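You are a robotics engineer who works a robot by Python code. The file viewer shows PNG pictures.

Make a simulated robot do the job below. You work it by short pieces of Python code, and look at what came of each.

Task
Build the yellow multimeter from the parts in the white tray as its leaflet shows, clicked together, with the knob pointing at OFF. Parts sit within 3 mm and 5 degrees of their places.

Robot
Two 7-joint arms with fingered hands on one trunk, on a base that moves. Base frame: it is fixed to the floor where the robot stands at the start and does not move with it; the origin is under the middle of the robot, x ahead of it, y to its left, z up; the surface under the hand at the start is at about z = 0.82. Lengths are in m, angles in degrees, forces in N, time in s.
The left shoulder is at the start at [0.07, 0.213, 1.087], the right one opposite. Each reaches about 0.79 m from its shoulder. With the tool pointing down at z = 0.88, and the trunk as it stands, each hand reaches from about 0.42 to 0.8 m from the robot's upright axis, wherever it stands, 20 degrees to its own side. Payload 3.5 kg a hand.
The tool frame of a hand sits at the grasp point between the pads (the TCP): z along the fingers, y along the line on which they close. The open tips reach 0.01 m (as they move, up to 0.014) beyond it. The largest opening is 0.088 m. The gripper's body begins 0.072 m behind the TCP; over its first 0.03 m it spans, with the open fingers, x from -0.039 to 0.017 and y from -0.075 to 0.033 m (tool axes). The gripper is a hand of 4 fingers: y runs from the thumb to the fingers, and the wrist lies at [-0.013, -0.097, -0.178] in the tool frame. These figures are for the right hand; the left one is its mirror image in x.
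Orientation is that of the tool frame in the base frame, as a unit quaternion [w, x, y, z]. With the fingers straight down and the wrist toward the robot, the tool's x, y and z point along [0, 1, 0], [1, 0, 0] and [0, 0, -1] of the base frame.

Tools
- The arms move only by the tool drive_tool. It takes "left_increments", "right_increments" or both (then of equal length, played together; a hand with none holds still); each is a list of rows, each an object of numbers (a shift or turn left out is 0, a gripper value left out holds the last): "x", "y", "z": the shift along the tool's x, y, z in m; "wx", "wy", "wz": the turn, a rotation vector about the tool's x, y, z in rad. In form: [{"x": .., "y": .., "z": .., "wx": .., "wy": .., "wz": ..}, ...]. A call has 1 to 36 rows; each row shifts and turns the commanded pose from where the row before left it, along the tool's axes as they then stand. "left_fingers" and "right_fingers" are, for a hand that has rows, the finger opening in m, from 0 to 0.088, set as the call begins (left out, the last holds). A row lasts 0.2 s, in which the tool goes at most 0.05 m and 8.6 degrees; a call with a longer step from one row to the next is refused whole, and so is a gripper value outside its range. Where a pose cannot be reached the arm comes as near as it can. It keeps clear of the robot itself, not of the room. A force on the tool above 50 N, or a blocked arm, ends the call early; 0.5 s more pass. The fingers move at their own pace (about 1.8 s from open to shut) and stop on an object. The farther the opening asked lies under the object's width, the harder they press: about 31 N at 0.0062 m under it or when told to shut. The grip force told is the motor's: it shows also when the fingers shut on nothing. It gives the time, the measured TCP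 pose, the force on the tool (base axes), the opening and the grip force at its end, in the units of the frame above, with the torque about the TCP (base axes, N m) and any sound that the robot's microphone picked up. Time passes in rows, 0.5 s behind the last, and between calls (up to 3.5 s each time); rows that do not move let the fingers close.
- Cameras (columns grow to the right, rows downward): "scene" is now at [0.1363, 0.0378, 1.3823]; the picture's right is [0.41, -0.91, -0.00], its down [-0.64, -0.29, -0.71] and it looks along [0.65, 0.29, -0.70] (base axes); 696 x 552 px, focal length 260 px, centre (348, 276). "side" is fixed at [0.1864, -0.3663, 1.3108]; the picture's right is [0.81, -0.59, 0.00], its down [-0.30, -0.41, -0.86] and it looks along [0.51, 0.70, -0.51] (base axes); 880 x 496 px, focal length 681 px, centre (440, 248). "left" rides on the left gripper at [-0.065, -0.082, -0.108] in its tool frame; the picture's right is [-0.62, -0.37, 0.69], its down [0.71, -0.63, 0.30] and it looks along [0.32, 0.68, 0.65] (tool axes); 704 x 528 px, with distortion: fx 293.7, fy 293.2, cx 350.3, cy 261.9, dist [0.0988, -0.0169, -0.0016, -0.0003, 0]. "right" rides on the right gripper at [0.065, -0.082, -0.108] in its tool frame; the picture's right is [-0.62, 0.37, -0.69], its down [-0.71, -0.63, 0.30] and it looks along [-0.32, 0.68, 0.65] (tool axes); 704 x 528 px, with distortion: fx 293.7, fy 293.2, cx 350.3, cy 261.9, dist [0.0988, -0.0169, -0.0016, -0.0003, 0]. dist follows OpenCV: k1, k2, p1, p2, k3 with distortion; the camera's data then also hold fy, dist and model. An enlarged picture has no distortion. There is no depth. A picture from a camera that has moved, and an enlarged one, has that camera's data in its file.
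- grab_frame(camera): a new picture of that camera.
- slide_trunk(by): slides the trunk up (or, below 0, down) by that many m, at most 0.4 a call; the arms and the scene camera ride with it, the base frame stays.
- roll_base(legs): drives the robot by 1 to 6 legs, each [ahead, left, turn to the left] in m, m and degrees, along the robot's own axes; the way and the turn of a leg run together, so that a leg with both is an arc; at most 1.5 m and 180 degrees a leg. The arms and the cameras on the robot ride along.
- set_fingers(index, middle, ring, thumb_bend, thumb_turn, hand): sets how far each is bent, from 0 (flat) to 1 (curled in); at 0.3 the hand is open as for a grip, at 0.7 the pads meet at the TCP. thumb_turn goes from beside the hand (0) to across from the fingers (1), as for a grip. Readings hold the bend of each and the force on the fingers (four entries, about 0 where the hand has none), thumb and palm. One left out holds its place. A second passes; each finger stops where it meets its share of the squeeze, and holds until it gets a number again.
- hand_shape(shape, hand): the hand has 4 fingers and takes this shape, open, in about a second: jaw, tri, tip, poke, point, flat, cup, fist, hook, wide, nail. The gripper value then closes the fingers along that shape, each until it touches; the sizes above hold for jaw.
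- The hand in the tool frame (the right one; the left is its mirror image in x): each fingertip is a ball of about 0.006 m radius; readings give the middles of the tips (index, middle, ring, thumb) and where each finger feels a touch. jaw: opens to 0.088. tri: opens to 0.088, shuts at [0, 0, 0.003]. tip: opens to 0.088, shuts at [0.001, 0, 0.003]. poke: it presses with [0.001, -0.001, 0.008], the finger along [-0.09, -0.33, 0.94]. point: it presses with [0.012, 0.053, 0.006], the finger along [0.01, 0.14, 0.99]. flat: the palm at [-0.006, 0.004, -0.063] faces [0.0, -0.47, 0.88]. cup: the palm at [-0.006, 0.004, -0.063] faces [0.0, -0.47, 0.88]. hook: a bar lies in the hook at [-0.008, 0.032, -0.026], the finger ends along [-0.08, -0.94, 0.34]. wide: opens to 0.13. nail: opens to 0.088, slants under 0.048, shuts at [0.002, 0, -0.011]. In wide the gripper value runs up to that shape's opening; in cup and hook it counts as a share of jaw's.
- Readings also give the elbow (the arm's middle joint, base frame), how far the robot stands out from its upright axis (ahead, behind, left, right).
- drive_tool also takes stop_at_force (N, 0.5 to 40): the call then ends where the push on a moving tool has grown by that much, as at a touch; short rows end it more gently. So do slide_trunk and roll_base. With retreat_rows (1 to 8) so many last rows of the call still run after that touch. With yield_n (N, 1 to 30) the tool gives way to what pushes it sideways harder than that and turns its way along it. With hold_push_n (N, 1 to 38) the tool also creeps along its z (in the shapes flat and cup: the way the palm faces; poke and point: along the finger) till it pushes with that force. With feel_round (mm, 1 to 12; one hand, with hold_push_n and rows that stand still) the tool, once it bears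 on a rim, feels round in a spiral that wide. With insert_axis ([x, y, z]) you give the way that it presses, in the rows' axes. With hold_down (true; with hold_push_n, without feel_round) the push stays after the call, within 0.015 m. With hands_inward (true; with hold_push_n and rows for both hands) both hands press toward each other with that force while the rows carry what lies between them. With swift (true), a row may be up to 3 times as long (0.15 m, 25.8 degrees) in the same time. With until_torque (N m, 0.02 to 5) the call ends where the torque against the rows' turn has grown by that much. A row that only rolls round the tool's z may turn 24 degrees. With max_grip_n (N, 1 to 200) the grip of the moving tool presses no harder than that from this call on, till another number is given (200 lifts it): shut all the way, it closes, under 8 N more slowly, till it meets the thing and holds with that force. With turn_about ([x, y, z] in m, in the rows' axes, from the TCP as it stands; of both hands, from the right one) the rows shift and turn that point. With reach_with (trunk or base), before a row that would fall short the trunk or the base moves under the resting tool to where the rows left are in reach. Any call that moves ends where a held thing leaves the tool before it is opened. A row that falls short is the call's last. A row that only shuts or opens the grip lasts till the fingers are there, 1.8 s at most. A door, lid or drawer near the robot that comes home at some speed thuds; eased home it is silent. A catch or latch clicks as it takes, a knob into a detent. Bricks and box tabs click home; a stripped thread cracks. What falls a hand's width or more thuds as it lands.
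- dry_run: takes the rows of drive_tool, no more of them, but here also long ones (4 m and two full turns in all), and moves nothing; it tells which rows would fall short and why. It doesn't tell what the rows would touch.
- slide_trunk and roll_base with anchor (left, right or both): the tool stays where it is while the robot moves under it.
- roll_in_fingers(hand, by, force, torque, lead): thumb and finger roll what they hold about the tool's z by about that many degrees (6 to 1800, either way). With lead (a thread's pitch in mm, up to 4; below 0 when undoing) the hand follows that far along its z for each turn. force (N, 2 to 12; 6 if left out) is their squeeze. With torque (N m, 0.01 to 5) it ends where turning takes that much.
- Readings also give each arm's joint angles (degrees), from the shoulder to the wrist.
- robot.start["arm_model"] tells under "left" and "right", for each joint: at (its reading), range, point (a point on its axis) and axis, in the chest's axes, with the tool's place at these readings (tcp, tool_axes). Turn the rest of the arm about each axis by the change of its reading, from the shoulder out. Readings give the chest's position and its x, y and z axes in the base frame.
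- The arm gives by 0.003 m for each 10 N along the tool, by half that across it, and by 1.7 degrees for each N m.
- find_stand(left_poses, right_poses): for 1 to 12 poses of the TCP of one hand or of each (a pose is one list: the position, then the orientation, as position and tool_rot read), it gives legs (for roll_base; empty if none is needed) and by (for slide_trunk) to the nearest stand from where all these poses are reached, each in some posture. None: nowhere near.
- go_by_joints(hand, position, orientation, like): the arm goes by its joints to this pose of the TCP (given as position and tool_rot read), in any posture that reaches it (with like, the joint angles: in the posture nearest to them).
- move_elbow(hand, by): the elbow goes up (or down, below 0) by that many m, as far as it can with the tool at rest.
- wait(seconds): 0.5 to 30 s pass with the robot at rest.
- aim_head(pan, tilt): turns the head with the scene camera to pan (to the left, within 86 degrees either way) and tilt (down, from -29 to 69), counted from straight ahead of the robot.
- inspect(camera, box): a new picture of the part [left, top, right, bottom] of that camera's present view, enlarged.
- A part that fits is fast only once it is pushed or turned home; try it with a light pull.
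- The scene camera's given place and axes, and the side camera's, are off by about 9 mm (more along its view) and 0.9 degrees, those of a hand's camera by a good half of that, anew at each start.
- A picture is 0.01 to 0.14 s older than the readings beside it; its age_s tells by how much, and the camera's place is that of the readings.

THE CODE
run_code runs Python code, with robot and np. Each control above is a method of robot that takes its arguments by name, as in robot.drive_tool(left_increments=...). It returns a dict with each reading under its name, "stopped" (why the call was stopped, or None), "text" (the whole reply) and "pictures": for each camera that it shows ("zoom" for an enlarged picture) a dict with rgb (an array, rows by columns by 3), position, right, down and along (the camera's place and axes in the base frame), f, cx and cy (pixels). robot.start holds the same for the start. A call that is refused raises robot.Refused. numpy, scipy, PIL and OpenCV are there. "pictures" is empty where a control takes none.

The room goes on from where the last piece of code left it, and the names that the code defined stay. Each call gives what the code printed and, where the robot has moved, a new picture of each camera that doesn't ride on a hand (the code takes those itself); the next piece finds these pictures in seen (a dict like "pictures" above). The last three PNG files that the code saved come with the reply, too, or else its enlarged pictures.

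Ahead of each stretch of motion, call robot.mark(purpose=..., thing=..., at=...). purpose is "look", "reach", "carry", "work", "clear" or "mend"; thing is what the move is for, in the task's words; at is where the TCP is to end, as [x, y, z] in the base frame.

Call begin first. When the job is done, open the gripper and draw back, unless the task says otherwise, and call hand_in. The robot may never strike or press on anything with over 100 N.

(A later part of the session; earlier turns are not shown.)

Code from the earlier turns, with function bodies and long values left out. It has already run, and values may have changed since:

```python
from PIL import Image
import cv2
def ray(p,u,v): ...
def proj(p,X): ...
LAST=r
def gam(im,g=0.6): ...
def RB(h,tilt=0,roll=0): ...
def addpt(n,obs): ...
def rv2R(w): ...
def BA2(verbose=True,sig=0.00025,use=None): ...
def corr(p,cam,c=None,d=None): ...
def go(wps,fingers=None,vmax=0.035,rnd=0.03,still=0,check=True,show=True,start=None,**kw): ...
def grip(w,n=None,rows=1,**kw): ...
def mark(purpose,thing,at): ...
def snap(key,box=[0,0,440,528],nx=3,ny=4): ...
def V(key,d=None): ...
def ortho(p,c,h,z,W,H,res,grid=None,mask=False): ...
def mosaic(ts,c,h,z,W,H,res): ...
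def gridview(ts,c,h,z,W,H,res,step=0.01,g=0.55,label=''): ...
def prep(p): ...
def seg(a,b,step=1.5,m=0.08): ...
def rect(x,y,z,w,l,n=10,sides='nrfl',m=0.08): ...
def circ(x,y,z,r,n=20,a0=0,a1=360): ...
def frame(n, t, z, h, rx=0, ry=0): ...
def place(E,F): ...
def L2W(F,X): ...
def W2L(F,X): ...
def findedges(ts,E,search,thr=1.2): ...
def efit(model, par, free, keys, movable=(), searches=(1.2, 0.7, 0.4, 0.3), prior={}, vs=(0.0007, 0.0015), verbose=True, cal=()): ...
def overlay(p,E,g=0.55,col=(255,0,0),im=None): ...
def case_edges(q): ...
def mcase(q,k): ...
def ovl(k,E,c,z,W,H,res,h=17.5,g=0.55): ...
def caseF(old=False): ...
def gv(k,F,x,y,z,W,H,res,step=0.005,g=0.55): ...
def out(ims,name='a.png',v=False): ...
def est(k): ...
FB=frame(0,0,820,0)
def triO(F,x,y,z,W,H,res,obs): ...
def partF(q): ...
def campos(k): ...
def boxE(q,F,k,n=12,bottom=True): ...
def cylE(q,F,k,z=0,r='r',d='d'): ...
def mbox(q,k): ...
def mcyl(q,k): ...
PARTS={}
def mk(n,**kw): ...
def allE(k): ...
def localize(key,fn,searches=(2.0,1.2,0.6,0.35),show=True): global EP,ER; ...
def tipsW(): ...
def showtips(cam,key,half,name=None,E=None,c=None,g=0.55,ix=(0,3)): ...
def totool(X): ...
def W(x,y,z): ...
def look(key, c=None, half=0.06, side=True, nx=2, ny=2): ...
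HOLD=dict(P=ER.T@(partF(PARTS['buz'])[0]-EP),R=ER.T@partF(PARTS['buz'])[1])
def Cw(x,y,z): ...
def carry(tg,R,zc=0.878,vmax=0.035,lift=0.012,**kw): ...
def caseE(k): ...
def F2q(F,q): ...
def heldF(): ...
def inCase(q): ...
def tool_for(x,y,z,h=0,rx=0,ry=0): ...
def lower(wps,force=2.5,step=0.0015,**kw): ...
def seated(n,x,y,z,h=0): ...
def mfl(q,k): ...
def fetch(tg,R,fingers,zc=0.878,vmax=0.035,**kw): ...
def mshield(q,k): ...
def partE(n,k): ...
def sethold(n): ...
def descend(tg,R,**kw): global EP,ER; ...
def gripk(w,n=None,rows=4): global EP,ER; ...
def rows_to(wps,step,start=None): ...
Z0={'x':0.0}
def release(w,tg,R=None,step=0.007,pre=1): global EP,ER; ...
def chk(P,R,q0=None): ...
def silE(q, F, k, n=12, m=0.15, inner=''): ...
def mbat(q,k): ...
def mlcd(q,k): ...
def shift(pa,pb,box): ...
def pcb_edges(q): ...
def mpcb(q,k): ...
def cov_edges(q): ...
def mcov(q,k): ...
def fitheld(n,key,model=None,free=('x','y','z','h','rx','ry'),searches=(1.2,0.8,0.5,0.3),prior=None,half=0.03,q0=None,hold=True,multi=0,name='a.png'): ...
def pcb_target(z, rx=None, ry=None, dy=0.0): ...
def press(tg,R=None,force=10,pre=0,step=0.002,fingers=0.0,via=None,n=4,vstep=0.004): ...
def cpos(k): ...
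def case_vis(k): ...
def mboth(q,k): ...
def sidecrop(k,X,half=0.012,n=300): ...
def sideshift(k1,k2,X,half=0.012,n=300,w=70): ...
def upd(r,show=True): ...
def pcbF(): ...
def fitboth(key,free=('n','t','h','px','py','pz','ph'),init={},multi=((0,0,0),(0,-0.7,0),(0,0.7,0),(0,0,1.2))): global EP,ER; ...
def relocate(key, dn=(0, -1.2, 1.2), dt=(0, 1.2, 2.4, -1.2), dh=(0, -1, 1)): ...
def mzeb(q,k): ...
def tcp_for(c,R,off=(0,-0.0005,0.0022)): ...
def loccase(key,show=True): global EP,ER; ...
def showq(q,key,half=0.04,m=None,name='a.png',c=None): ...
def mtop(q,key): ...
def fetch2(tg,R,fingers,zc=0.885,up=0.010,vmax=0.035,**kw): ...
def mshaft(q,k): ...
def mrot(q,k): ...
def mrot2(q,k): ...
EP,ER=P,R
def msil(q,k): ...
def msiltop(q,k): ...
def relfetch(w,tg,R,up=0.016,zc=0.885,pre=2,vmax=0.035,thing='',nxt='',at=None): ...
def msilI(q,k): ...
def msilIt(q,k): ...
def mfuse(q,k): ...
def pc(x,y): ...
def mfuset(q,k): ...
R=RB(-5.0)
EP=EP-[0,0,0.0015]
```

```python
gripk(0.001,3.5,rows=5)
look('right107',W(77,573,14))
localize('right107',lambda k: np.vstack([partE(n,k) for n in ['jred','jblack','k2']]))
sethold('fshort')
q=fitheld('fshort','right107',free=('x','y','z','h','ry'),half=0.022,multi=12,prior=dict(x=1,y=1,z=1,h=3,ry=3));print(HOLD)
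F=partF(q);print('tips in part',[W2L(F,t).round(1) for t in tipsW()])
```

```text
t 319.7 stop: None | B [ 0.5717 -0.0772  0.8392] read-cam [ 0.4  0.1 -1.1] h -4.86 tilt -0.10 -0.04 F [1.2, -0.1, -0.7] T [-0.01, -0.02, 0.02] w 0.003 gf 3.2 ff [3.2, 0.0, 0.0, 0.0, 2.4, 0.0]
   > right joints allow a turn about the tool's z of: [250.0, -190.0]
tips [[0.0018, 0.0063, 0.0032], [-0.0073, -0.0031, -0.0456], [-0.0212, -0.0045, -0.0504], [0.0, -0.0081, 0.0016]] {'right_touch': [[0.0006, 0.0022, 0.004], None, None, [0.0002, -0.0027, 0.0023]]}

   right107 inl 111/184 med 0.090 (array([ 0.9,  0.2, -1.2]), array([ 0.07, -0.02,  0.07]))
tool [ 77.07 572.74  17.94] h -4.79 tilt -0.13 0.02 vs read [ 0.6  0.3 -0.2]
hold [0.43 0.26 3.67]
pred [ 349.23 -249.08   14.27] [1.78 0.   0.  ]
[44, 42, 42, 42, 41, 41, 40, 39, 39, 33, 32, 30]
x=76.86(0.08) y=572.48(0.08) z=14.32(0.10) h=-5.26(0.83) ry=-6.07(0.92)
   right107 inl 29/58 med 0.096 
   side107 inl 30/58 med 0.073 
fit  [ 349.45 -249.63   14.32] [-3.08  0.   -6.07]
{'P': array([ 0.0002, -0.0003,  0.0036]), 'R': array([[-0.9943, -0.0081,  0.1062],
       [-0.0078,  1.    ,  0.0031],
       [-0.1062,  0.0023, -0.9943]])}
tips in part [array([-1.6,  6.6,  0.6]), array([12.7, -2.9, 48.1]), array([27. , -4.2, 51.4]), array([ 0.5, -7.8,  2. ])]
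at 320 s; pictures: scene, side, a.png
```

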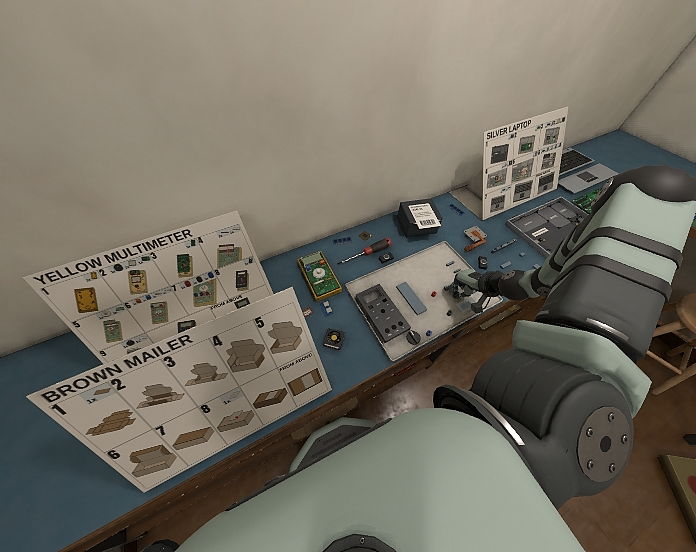

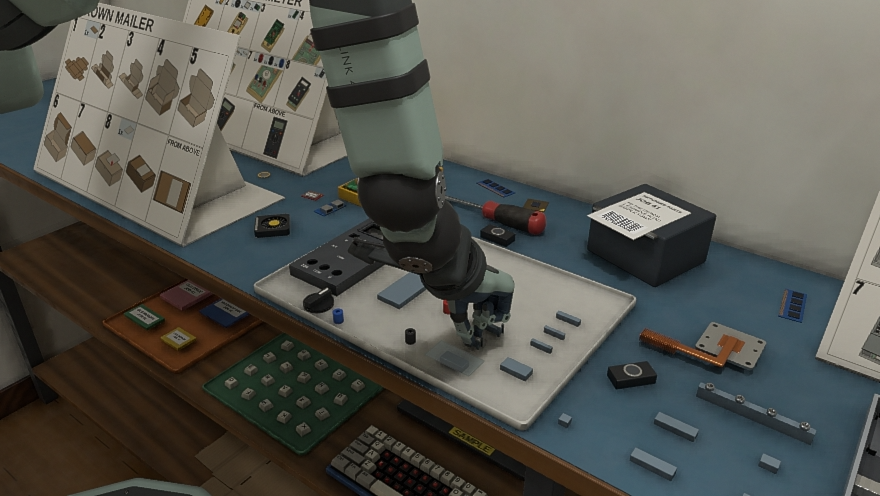

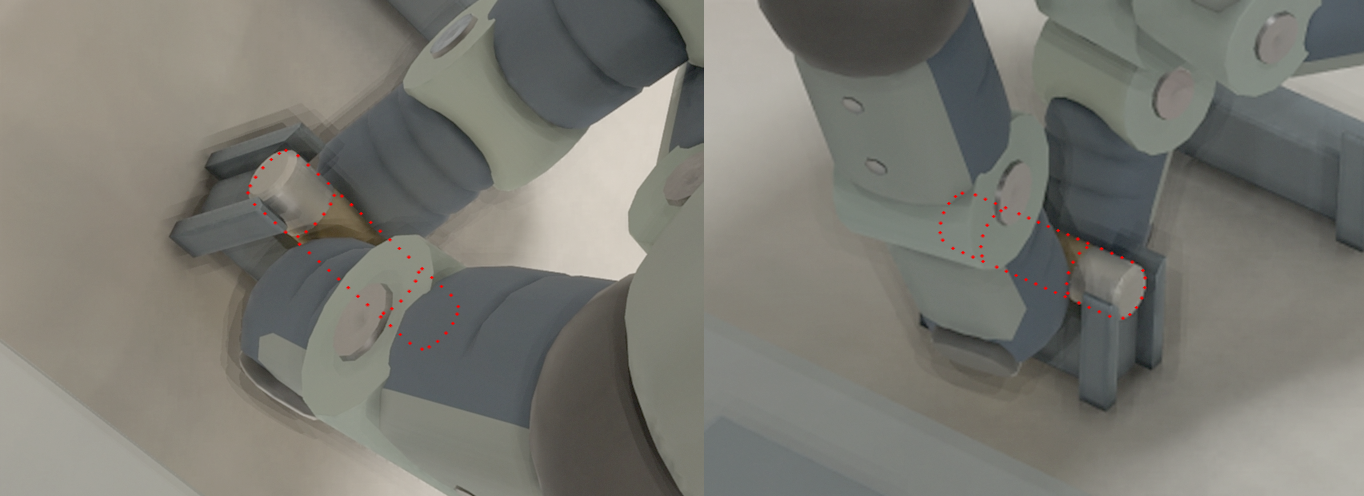

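```python
sethold('fshort')
mark("carry","short fuse",Cw(19,-37,33))
go([(EP+[0,0,0.010],ER)],vmax=0.004,check=False,still=1)
look('right108',W(77,573,22))
localize('right108',lambda k: np.vstack([partE(n,k) for n in ['jred','jblack','k2']]))
print(LAST['right_fingertips'],LAST['right_touch'])
q=fitheld('fshort','right108',free=('x','y','z','h','ry'),half=0.02,multi=14,prior=dict(x=1,y=1,z=1,h=4,ry=4));print(HOLD)
F=partF(q);print('tips in part',[W2L(F,t).round(1) for t in tipsW()])
```

```text
hold [0.43 0.26 3.67]
t 321.0 stop: None | B [ 0.5718 -0.0771  0.8473] read-cam [-0.7 -0.5  0.7] h -4.84 tilt -0.01 0.05 F [-0.2, 0.8, -0.9] T [-0.02, 0.02, -0.03] w 0.003 gf 3.3 ff [2.6, 0.1, 0.1, 0.0, 2.6, 0.1]
   > right joints allow a turn about the tool's z of: [260.0, -190.0]

   right108 inl 109/184 med 0.100 (array([0.3, 0.1, 0.4]), array([-0.01, -0.06,  0.06]))
tool [ 77.02 572.33  27.74] h -4.78 tilt -0.07 0.02 vs read [ 1.1  0.7 -0.3]
[[0.0018, 0.0063, 0.0032], [-0.0073, -0.0031, -0.0456], [-0.0212, -0.0045, -0.0504], [0.0, -0.0081, 0.0016]] [[0.0005, 0.0026, 0.0041], None, None, [0.0009, -0.004, 0.0031]]
pred [ 349.2  -249.49   24.07] [ 1.79 -0.06  0.  ]
[51, 50, 50, 49, 49, 49, 48, 48, 48, 48, 47, 34, 28, 28]
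x=76.35(0.10) y=571.93(0.08) z=23.79(0.09) h=0.41(0.90) ry=-0.39(1.14)
   right108 inl 32/58 med 0.066 
   side108 inl 32/58 med 0.064 
fit  [ 348.97 -250.2    23.79] [ 2.59 -0.06 -0.39]
{'P': array([ 0.0006, -0.0005,  0.0039]), 'R': array([[-0.9959,  0.0904,  0.0073],
       [ 0.0904,  0.9959,  0.0016],
       [-0.0072,  0.0023, -1.    ]])}
tips in part [array([-0.5,  6.8,  0.8]), array([ 8. , -3.5, 49.5]), array([21.8, -6.1, 54.2]), array([-0. , -7.7,  2.3])]
at 321 s; pictures: scene, side, a.png
```

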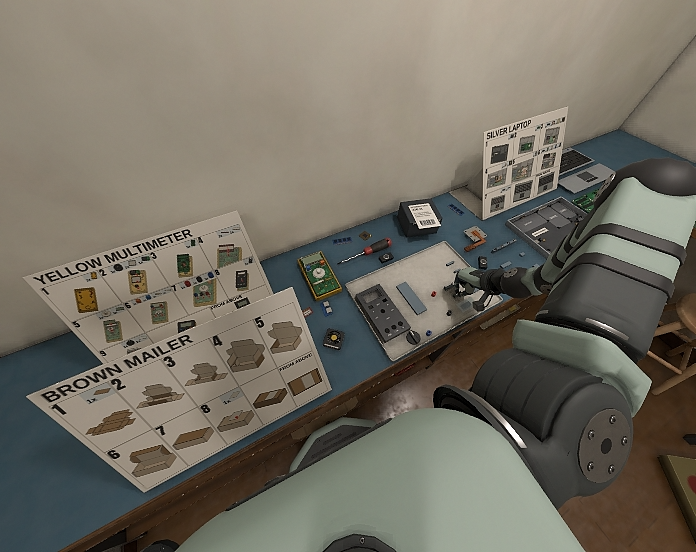

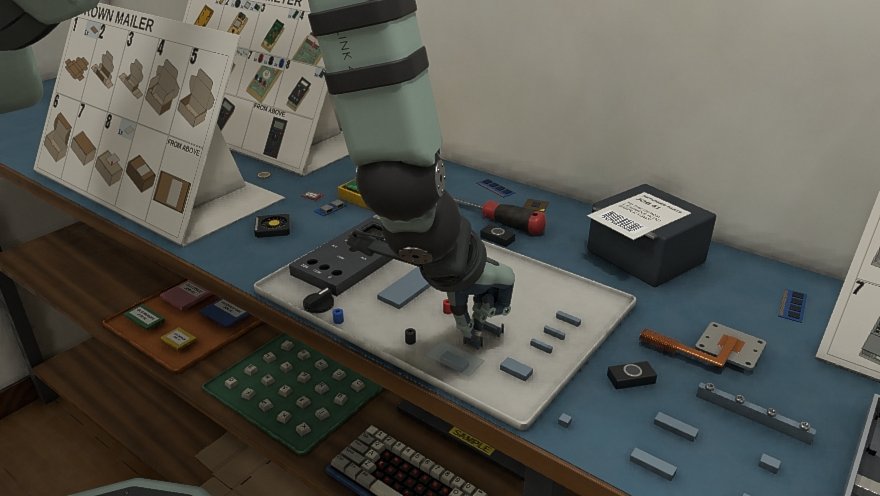

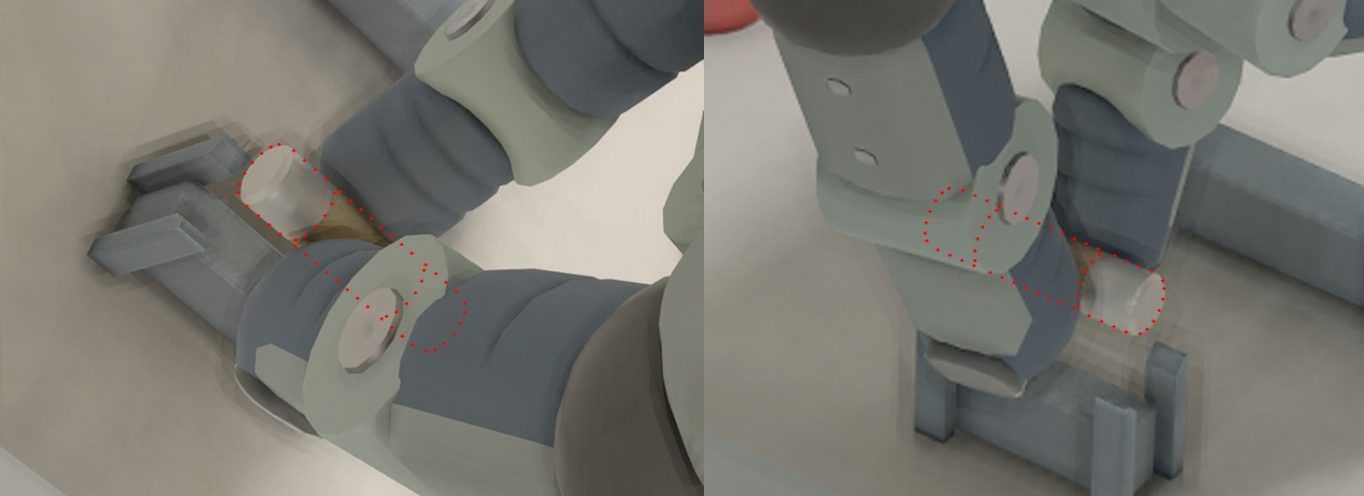

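```python
x,y=pc(19,-37);print(x,y)
tg,R=tool_for(x+0.7,y+1.0,41.0,0.33)
mark("carry","short fuse",tool_for(x,y,29.5,0.33)[0])
carry(tg,R,zc=0.880,lift=0.006)
look('right109',Cw(19,-37,30))
loccase('right109')
q=fitheld('fshort','right109',free=('x','y','z','h','ry'),half=0.025,multi=12,prior=dict(x=1,y=1,z=1,h=3,ry=3));print(HOLD['P'])
```

```text
19.232788382375414 -36.809954765139864
t 322.4 stop: stopped in row 5 (right hand): the held thing left the tool; the commanded pose is now the measured one | B [ 0.6026 -0.0375  0.8803] read-cam [-1.1  0.6 -0.2] h -4.85 tilt -0.25 -0.01 F [-0.7, 0.1, -0.2] T [0.04, 0.0, 0.02] w 0.0 gf 3.7 ff [0.0, 0.1, 0.0, 0.0, 0.0, 0.1]
   > right joints allow a turn about the tool's z of: [260.0, -190.0]
   > stopped in row 5 (right hand): the held thing left the tool; the commanded pose is now the measured one
score 0 tool in case [ 308.49 -221.56   60.17] vs read [ 0.4 -0.2  0.1]
pred [ 307.84 -221.97   56.22] [ 2.52  0.12 -0.44]
[20, 19, 18, 17, 16, 16, 15, 15, 15, 14, 14, 12]
x=34.78(0.36) y=600.23(0.38) z=57.40(0.56) h=1.38(0.94) ry=-5.52(1.41)
   right109 inl 27/58 med 0.069 
   side109 inl 0/58  
fit  [ 306.35 -223.5    57.4 ] [ 3.57  0.12 -5.52]
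[ 0.0021 -0.002   0.0028]
at 322 s; pictures: scene, side, a.png
```

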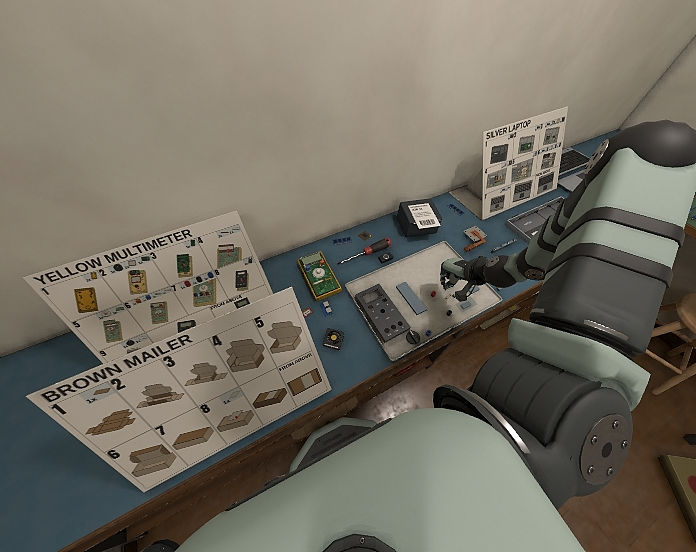

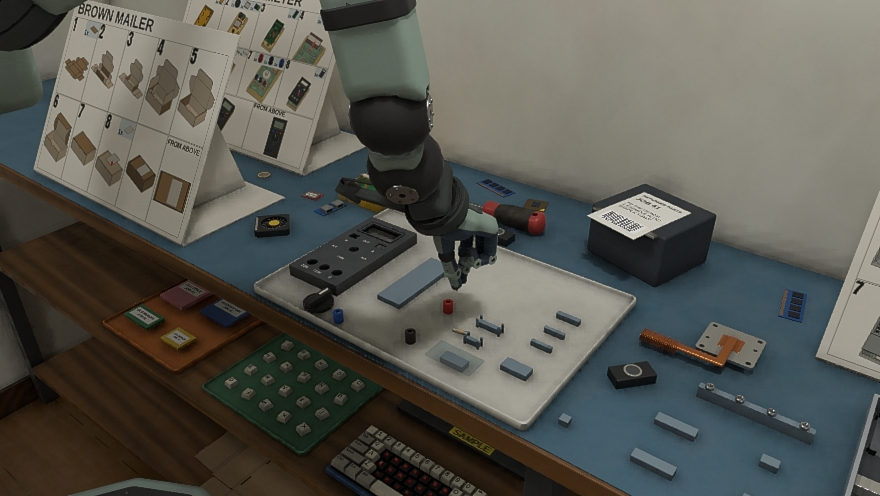

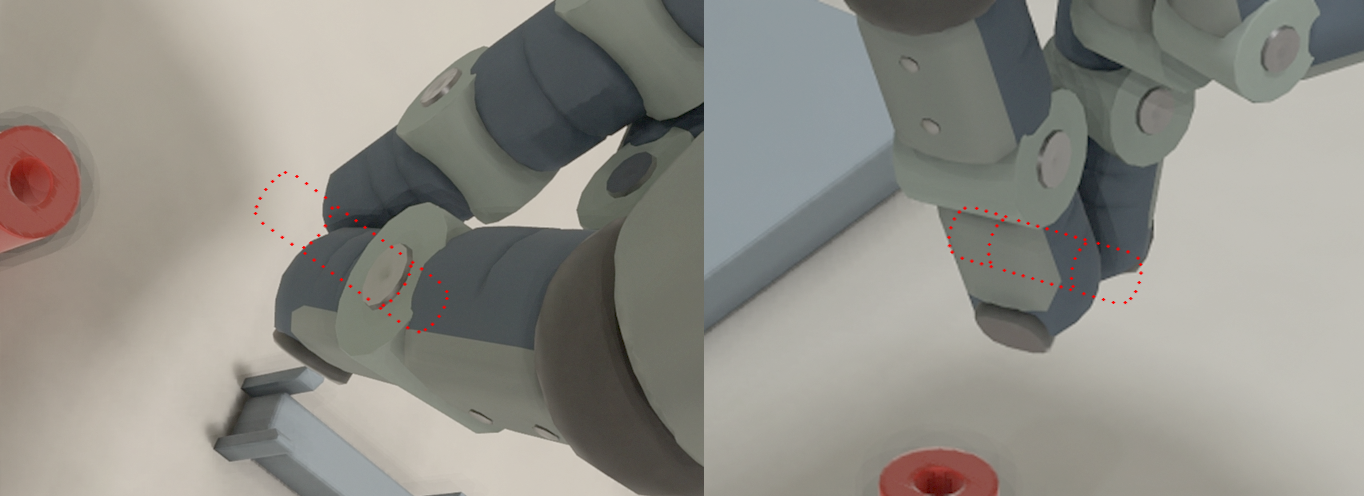

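```python
look('right110',W(55,580,8))
localize('right110',lambda k: np.vstack([partE(n,k) for n in ['jred','jblack']]))
a=showtips('side','side110',0.035,None,c=W(55,580,8));b=showtips('right','right110',0.035,None,c=W(55,580,8))
out([gam(b['rgb'],0.7)[16:512],gam(a['rgb'],0.7)[:,110:770]],'a.png')
Image.fromarray(np.hstack([gv('right110',FB,55,580,6.3,600,600,0.00014),gv('side110',FB,55,580,6.3,600,600,0.00014)])).save('b.png')
```

```text
right110 inl 97/112 med 0.104 (array([-0.7,  1.5,  0.9]), array([0.06, 0.  , 0.06]))
tool [ 35.71 602.46  61.15] h -4.79 tilt -0.26 0.05 vs read [0.4 1.1 1.1]
at 322 s; pictures: a.png, b.png
```

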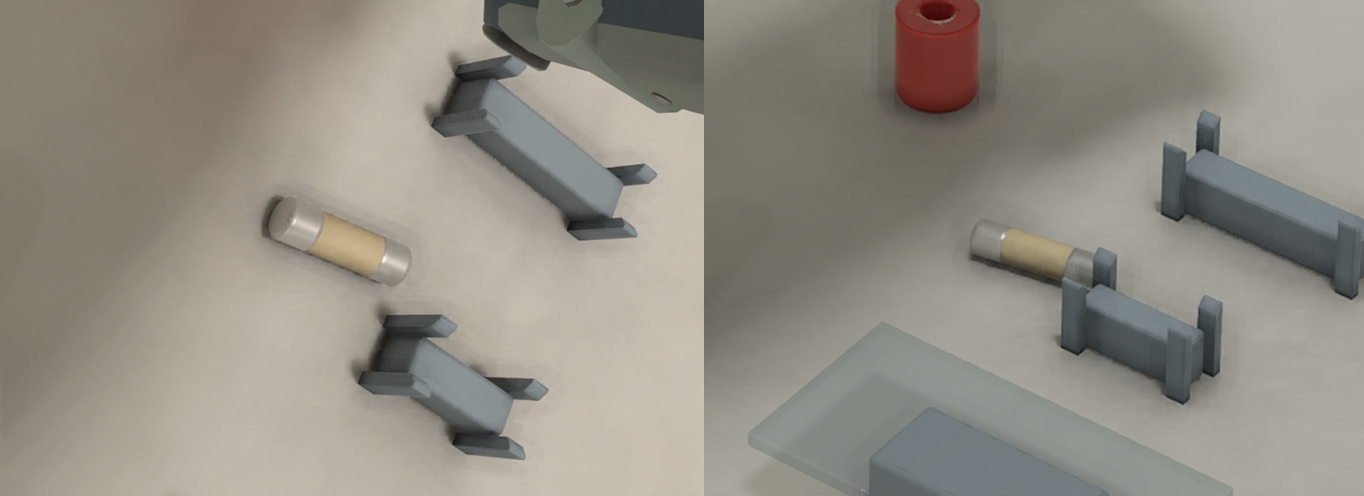

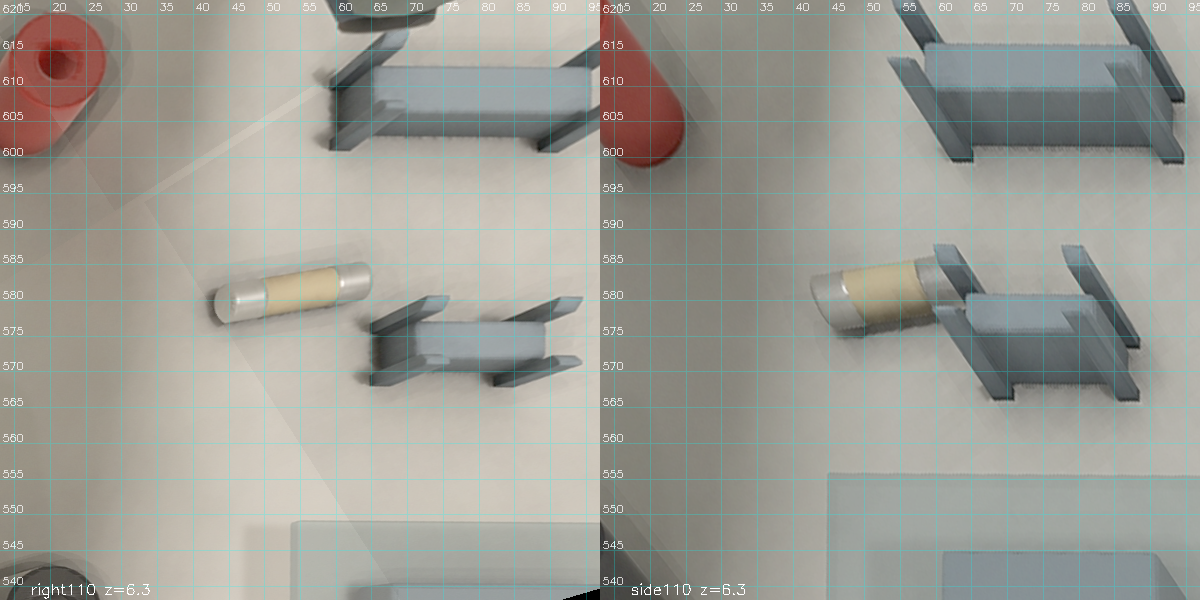

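```python
q0=dict(PARTS['fshort']);q0.update(x=54.2,y=581.2,z=6.3,h=10,rx=0,ry=0)
q=fitheld('fshort','right110',free=('x','y','z','h'),half=0.02,multi=6,q0=q0,hold=False,prior=dict(x=1,y=1,z=0.5,h=3),name='b.png');print(q)
PARTS['fshort']=q
mark("mend","short fuse",W(q['x'],q['y'],3))
P,R=EP,ER
r=upd(robot.hand_shape(shape='nail',hand='right'));EP,ER=P,R;print(r['right_fingertips'])
R=RB(q['h'])
go([(W(q['x']+1,q['y'],45),R),(W(q['x']+1,q['y'],27),R)],fingers=0.015,vmax=0.008,rnd=0.01,still=1)
look('right111',W(55,580,12))
localize('right111',lambda k: np.vstack([partE(n,k) for n in ['jred','jblack','fshort']]))
print(LAST['right_fingertips'],[W2L(FB,t).round(1) for t in tipsW()])
a=showtips('side','side111',0.035,None,c=W(55,580,22));b=showtips('right','right111',0.035,None,c=W(55,580,15))
out([overlay(b,partE('fshort','right111'))[16:512],overlay(a,partE('fshort','side111'))[:,110:770]],'a.png')
```

```text
pred [ 326.48 -241.78    6.3 ] [12.18  0.    0.  ]
[79, 79, 79, 78, 77, 77]
x=53.94(0.05) y=581.18(0.04) z=6.36(0.07) h=9.40(0.29)
   right110 inl 58/58 med 0.067 
   side110 inl 49/58 med 0.037 
fit  [ 326.22 -241.81    6.36] [11.58  0.    0.  ]
{'x': 53.94440819792454, 'y': 581.1786190797351, 'z': 6.358176231463471, 'L': 19.966690732794415, 'rf': 2.6271704650432772, 'rt': 2.602488473368778, 'cap': 4.963102159891257, 'id': 'fshort', 'h': 9.403685944594093, 'rx': 0, 'ry': 0}
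t 323.3 stop: None | B [ 0.6027 -0.0353  0.88  ] read-cam [-0.2 -0.8  1.2] h -4.80 tilt -0.08 -0.02 F [0.1, -0.2, 0.3] T [-0.03, -0.04, -0.01] w 0.0794 gf 0.1 ff [0.0, 0.1, 0.0, 0.0, 0.0, 0.1]
[[0.0001, 0.0432, 0.0032], [-0.0066, -0.0028, -0.0404], [-0.0215, -0.0062, -0.0471], [0.0004, -0.0474, 0.0019]]
t 325.9 stop: None | B [ 0.5817 -0.0553  0.8462] read-cam [-1.1  0.5  0.8] h 9.12 tilt -0.00 0.13 F [0.3, -0.8, -0.1] T [0.01, 0.01, -0.04] w 0.0157 gf 0.0 ff [0.0, 0.0, 0.0, 0.0, 0.0, 0.1]
   > right joints allow a turn about the tool's z of: [290.0, -180.0]

   right111 inl 149/170 med 0.111 (array([-0.7,  0.8,  0.6]), array([-0.03, -0.03,  0.09]))
tool [ 54.3  581.39  26.83] h 9.21 tilt -0.01 0.09 vs read [ 0.5  0.4 -0.2]
[[0.0015, 0.013, -0.0104], [-0.0066, -0.0028, -0.0404], [-0.0215, -0.0062, -0.0471], [0.0013, -0.015, -0.0125]] [array([ 50.8, 594. ,  37.2]), array([ 61.3, 579.7,  67.2]), array([ 76.6, 578.7,  73.9]), array([ 55.4, 566.4,  39.3])]
at 326 s; pictures: scene, side, b.png, a.png
```

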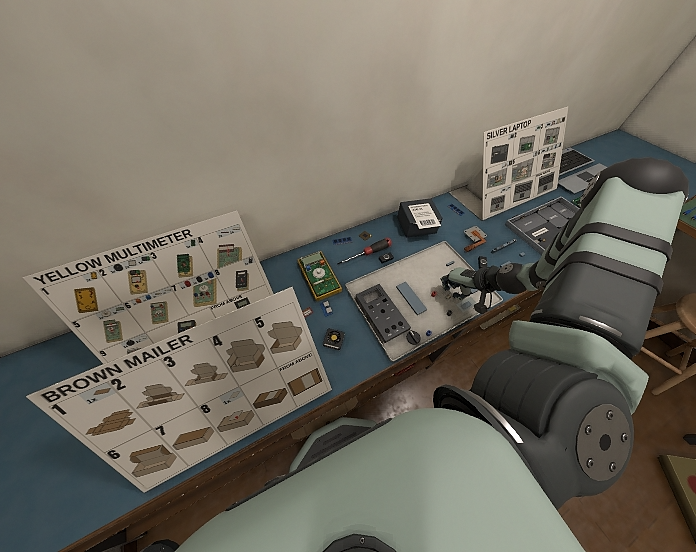

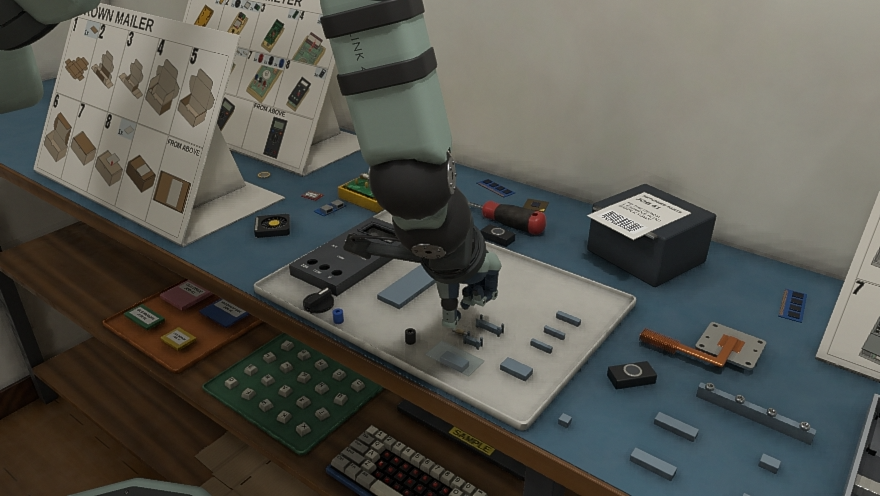

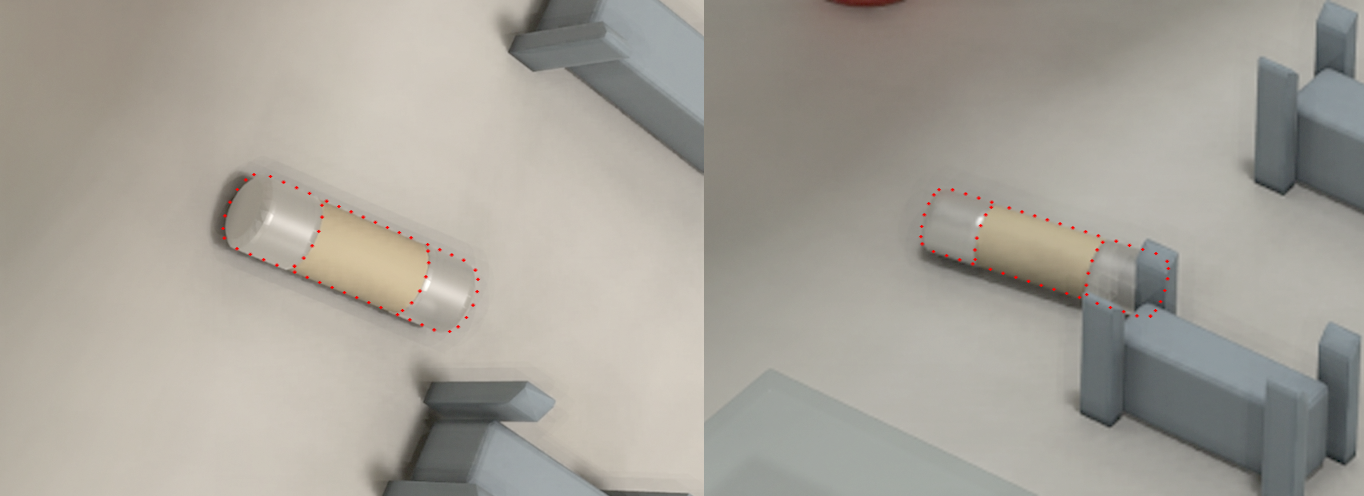

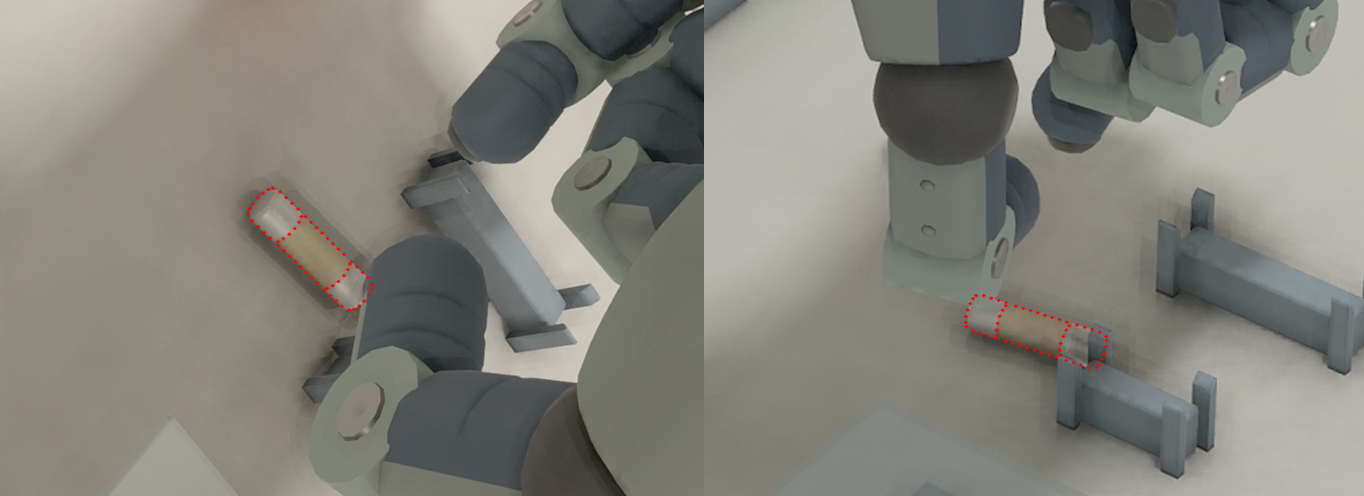

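```python
def rayT(p,u,v): o,d=ray(p,u,v);return ER.T@(o-EP)*1000,ER.T@d
o1,d1=rayT(b,361,410+16);o2,d2=rayT(a,1000-704+110,258)
s=np.linalg.solve(np.array([d1[1:],-d2[1:]]).T,(o2-o1)[1:]);print(o1+d1*s[0],o2+d2*s[1])
for xx in (7.5,8.5): print(o1+d1*((xx+1.3-o1[0])/d1[0]))
for xx in (-7.5,-8.5): print(o2+d2*((xx+1.3-o2[0])/d2[0]))
o,d=rayT(b,598,172+16);print('mid finger',o+d*((0-o[0])/d[0]))
p=showtips('right','right111',0.05,None,c=EP+ER@np.array([0,0,-0.015]));im=gam(p['rgb'],0.6).copy()
# grid in the plane of the thumb's left side
for y in range(-45,50,5):
    for z in range(-40,5,5):
        u,v=proj(p,EP+ER@np.array([8.5,y,z])/1000)[0];cv2.circle(im,(int(u),int(v)),2 if (y%10 or z%10) else 3,(255,0,0) if (y%10==0 and z%10==0) else (0,255,255),-1)
        if y%10==0 and z%10==0: cv2.putText(im,'%d,%d'%(y,z),(int(u)+3,int(v)),0,0.35,(255,255,255))
Image.fromarray(cv2.resize(im,None,fx=1.5,fy=1.5)).save('a.png')
```

```text
[  7.2714 -33.3507 -18.2927] [ -9.517  -33.3507 -18.2927]
[  8.8    -34.5915 -20.6102]
[  9.8    -35.4032 -22.1263]
[ -6.2    -26.3552 -12.4327]
[ -7.2    -28.4642 -14.1994]
mid finger [  0.       0.431  -29.5932]
at 326 s; pictures: a.png
```

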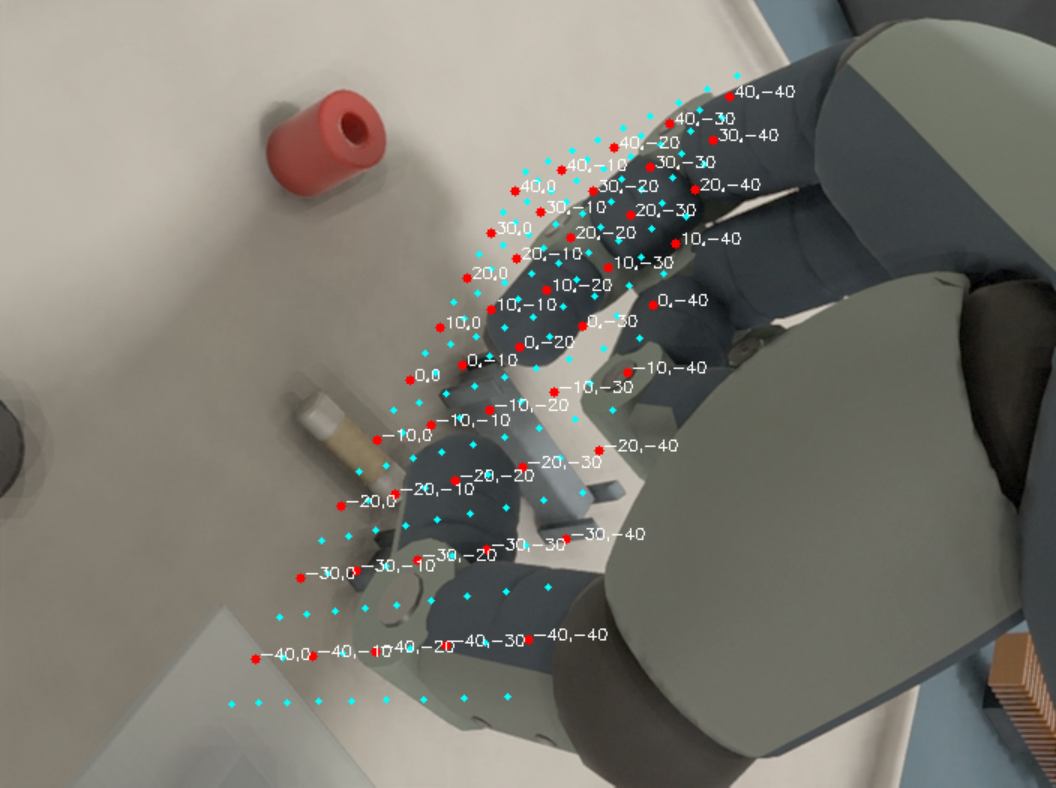

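```python
qf=PARTS['fshort'];R=RB(qf['h']);Pf=W(qf['x'],qf['y'],0)
def offs(dy,z,dx=-1.4): return Pf+R[:,1]*dy/1000+R[:,0]*dx/1000+[0,0,z/1000]
go([(offs(6,16),R),(offs(6,6),R)],vmax=0.006,rnd=0.003,check=False)
look('right112',W(55,570,12))
localize('right112',lambda k: np.vstack([partE(n,k) for n in ['jred','jblack','fshort']]))
print((R.T@(EP-Pf)*1000).round(1),LAST['right_fingertips'],[W2L(FB,t).round(1) for t in tipsW()])
a=showtips('side','side112',0.03,None,c=W(55,570,12));b=showtips('right','right112',0.04,None,c=W(55,570,12))
out([overlay(b,partE('fshort','right112'))[16:512],overlay(a,partE('fshort','side112'))[:,110:770]],'a.png')
def lensgap():
    g=[]
    for xx in np.linspace(-9.5,7.3,6):
        k=W2L(FB,EP+ER@np.array([xx,-33.4,-18.3])/1000);g.append(np.linalg.norm([max(0,49.5-k[0]),max(0,k[1]-548.45),max(0,k[2]-13)])-7)
    return np.round(g,1)
print(lensgap())
```

```text
t 327.5 stop: None | B [ 0.5865 -0.0551  0.8257] read-cam [-0.7  0.9  0.2] h 9.64 tilt 0.32 -0.24 F [-0.1, -0.2, -0.6] T [0.04, -0.03, 0.0] w 0.0149 gf 0.1 ff [0.0, 0.0, 0.0, 0.1, 0.0, 0.0]
   > right joints allow a turn about the tool's z of: [260.0, -180.0]

   right112 inl 136/170 med 0.091 (array([0.7, 0.3, 0.2]), array([-0.01, -0.07,  0.11]))
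tool [ 54.95 587.4    6.07] h 9.74 tilt 0.26 -0.28 vs read [ 1.5 -0.5  0.2]
[-2.   6.  -6.1] [[0.0015, 0.013, -0.0104], [-0.0066, -0.0028, -0.0404], [-0.0209, -0.0058, -0.0457], [0.0018, -0.0138, -0.0111]] [array([ 51.2, 600. ,  16.4]), array([ 61.7, 585.9,  46.5]), array([ 76.3, 585.4,  51.9]), array([ 55.5, 573.5,  17.2])]
[6.9 6.6 6.3 6.  5.7 5.5]
at 327 s; pictures: scene, side, a.png
```

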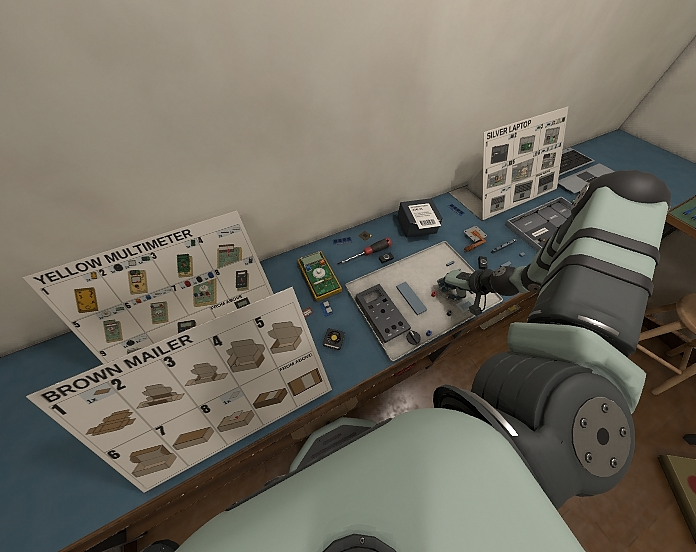

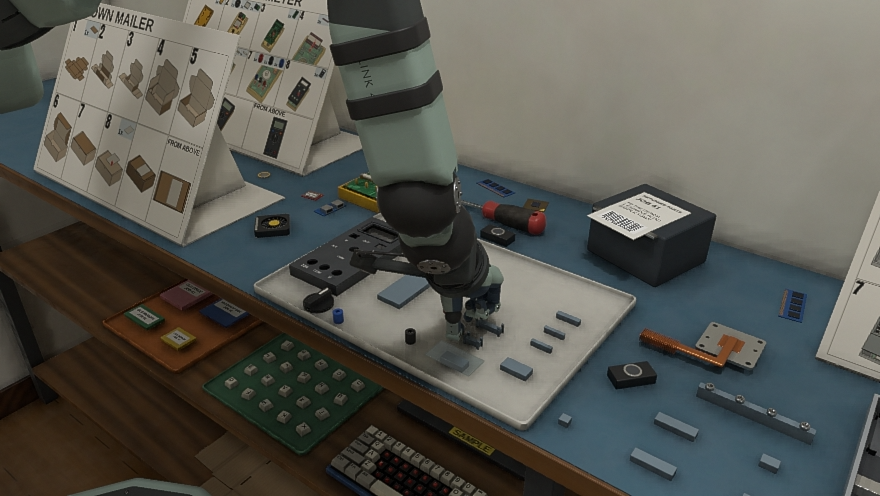

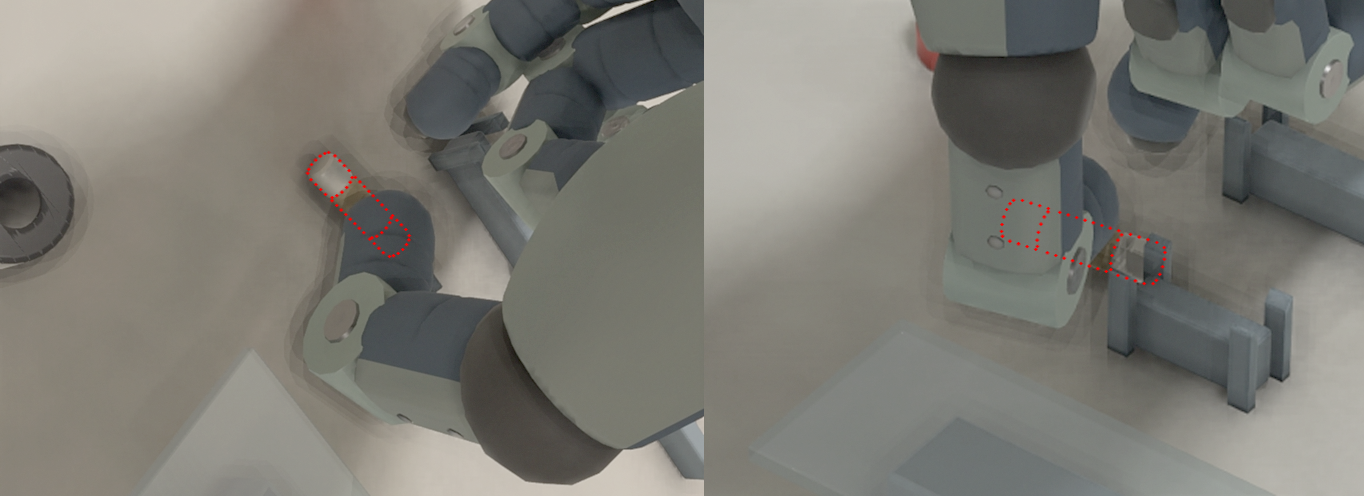

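```python
R2=RB(7.7)
r=lower([(offs(6.8,3.0,-0.6),R2),(offs(9.5,0.0,0.0),R2),(offs(10.0,-3.0,0.0),R2)],force=2.0,step=0.0015)
look('right113',W(55,575,10))
localize('right113',lambda k: np.vstack([partE(n,k) for n in ['jred','jblack']]))
print((R.T@(EP-Pf)*1000).round(1),LAST['right_fingertips'],LAST['right_touch'],[W2L(FB,t).round(1) for t in tipsW()],lensgap())
a=showtips('side','side113',0.03,None,c=W(55,575,10));b=showtips('right','right113',0.035,None,c=W(55,580,10))
out([overlay(b,partE('fshort','right113'))[16:512],overlay(a,partE('fshort','side113'))[:,110:770]],'a.png')
```

```text
t 329.9 stop: stopped in row 9 (right hand): the force on the tool changed by as much as was asked; the commanded pose now lies on the row's line, as far along as the tool got | B [ 0.5912 -0.0537  0.8202] read-cam [-0.6  0.1 -1.3] h 7.63 tilt -0.13 0.08 F [0.2, 0.3, 1.4] T [-0.02, 0.02, 0.02] w 0.0158 gf 0.1 ff [0.4, 0.1, 0.0, 0.1, 0.1, 0.0]
   > right joints allow a turn about the tool's z of: [260.0, -190.0]
   > stopped in row 9 (right hand): the force on the tool changed by as much as was asked; the commanded pose now lies on the row's line, as far along as the tool got

   right113 inl 100/112 med 0.077 (array([-0.5,  0.7, -0.8]), array([ 0.03, -0.04, -0.  ]))
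tool [ 52.75 591.01  -0.55] h 7.63 tilt -0.17 0.09 vs read [0.1 0.7 0.5]
[-0.4  9.9  0.6] [[0.0028, 0.0137, -0.0111], [-0.0066, -0.0028, -0.0404], [-0.0209, -0.0058, -0.0457], [0.0018, -0.0138, -0.0111]] [[0.0053, 0.0111, -0.0053], None, None, None] [array([ 48.2, 604.2,  10.6]), array([ 59.7, 589. ,  39.8]), array([ 74.3, 587.9,  45.1]), array([ 52.8, 577.1,  10.5])] [4.6 4.2 3.8 3.4 3.  2.6]
at 330 s; pictures: scene, side, a.png
```

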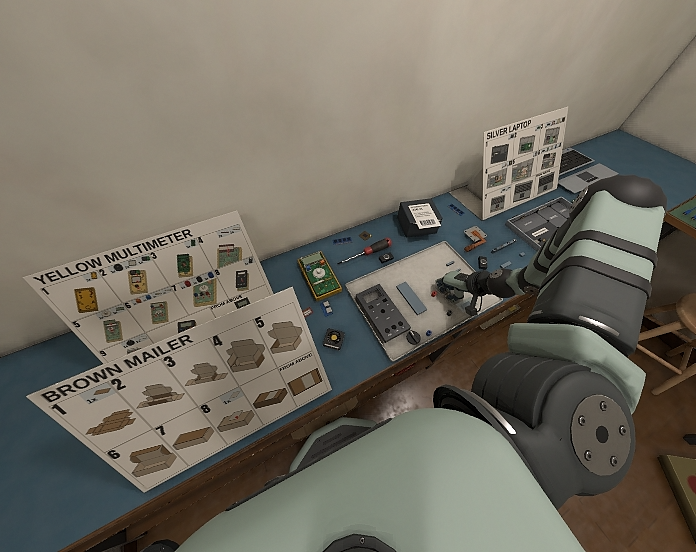

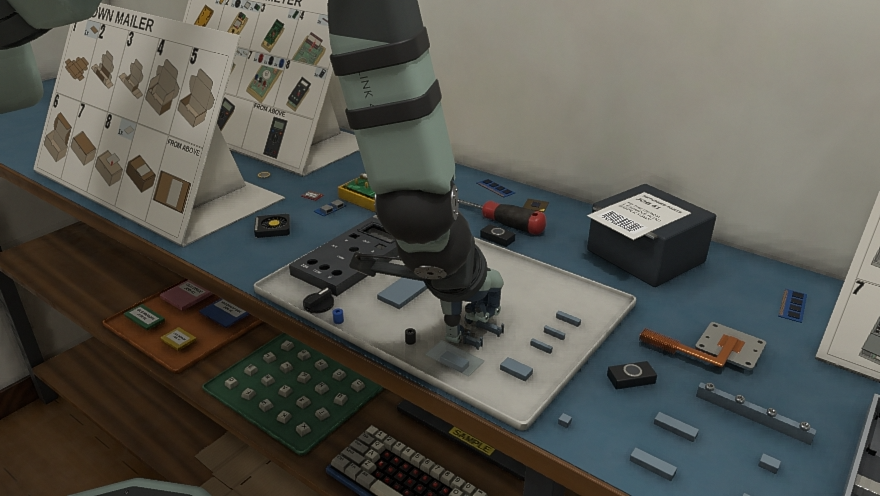

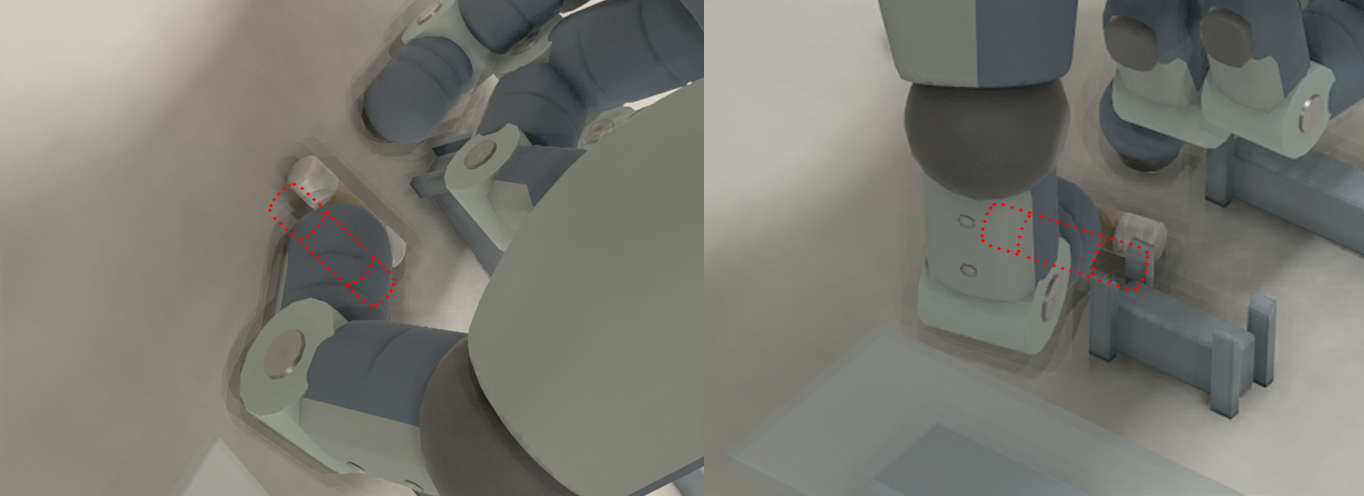

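```python
r=upd(robot.drive_tool(right_increments=[Z0]*3,hold_push_n=3));print(r['right_touch'])
r=upd(robot.drive_tool(right_increments=[Z0]*4,hold_push_n=3,right_fingers=0.0,max_grip_n=5));print(r['right_fingertips'],r['right_touch'])
look('right114',W(52,590,8))
localize('right114',lambda k: np.vstack([partE(n,k) for n in ['jred','jblack']]))
q0=dict(qf);c=W2L(FB,EP+ER@np.array([0,0,0]));q0.update(x=c[0],y=c[1],z=6.6,h=8)
q=fitheld('fshort','right114',free=('x','y','z','h','ry'),half=0.025,multi=14,q0=q0,prior=dict(x=1.5,y=1.5,z=1,h=4,ry=2));print(HOLD)
F=partF(q);print('tips in part',[W2L(F,t).round(1) for t in tipsW()])
```

```text
t 330.6 stop: None | B [ 0.5912 -0.0531  0.8204] read-cam [-0.6  0.  -1.3] h 7.65 tilt -0.22 0.09 F [0.2, 0.9, 1.8] T [0.02, -0.03, 0.0] w 0.0161 gf 0.0 ff [2.6, 0.1, 0.1, 0.0, 0.0, 0.0]
   > right joints allow a turn about the tool's z of: [260.0, -190.0]
[[0.0057, 0.0107, -0.0036], None, None, None]
t 332.7 stop: None | B [ 0.5919 -0.0516  0.819 ] read-cam [-0.4 -1.1  0.1] h 7.55 tilt -0.26 0.10 F [-1.1, -0.2, 2.5] T [0.0, 0.05, 0.01] w 0.0007 gf 5.0 ff [7.4, 0.1, 0.0, 0.1, 5.0, 0.0]
   > right joints allow a turn about the tool's z of: [260.0, -190.0]
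[[0.0031, 0.0052, -0.0107], [-0.0071, -0.0025, -0.0473], [-0.0208, -0.006, -0.0537], [0.0021, -0.0076, -0.0121]] [[0.0029, 0.002, -0.0054], None, None, [0.001, -0.0033, -0.0086]]

   right114 inl 105/112 med 0.074 (array([-1. , -0.9,  0.2]), array([ 0.01, -0.01,  0.05]))
tool [ 52.04 590.7   -0.78] h 7.60 tilt -0.28 0.10 vs read [-0.6  0.3  0.1]
pred [ 323.96 -232.36    6.6 ] [10.18  0.    0.  ]
[47, 47, 45, 45, 45, 44, 44, 43, 40, 39, 37, 37, 35, 35]
x=51.90(0.06) y=589.76(0.10) z=6.62(0.10) h=8.92(0.79) ry=2.60(0.82)
   right114 inl 32/58 med 0.079 
   side114 inl 33/58 med 0.097 
fit  [ 323.86 -233.31    6.62] [11.1  0.   2.6]
{'P': array([ 0.0003, -0.0009, -0.0074]), 'R': array([[-0.9988,  0.0231, -0.0436],
       [ 0.0228,  0.9997,  0.0059],
       [ 0.0438,  0.0049, -0.999 ]])}
tips in part [array([-2.8,  6.1,  3.2]), array([ 5.6, -2. , 40.2]), array([18.9, -5.8, 47.1]), array([-2.2, -6.7,  4.6])]
at 333 s; pictures: scene, side, a.png
```

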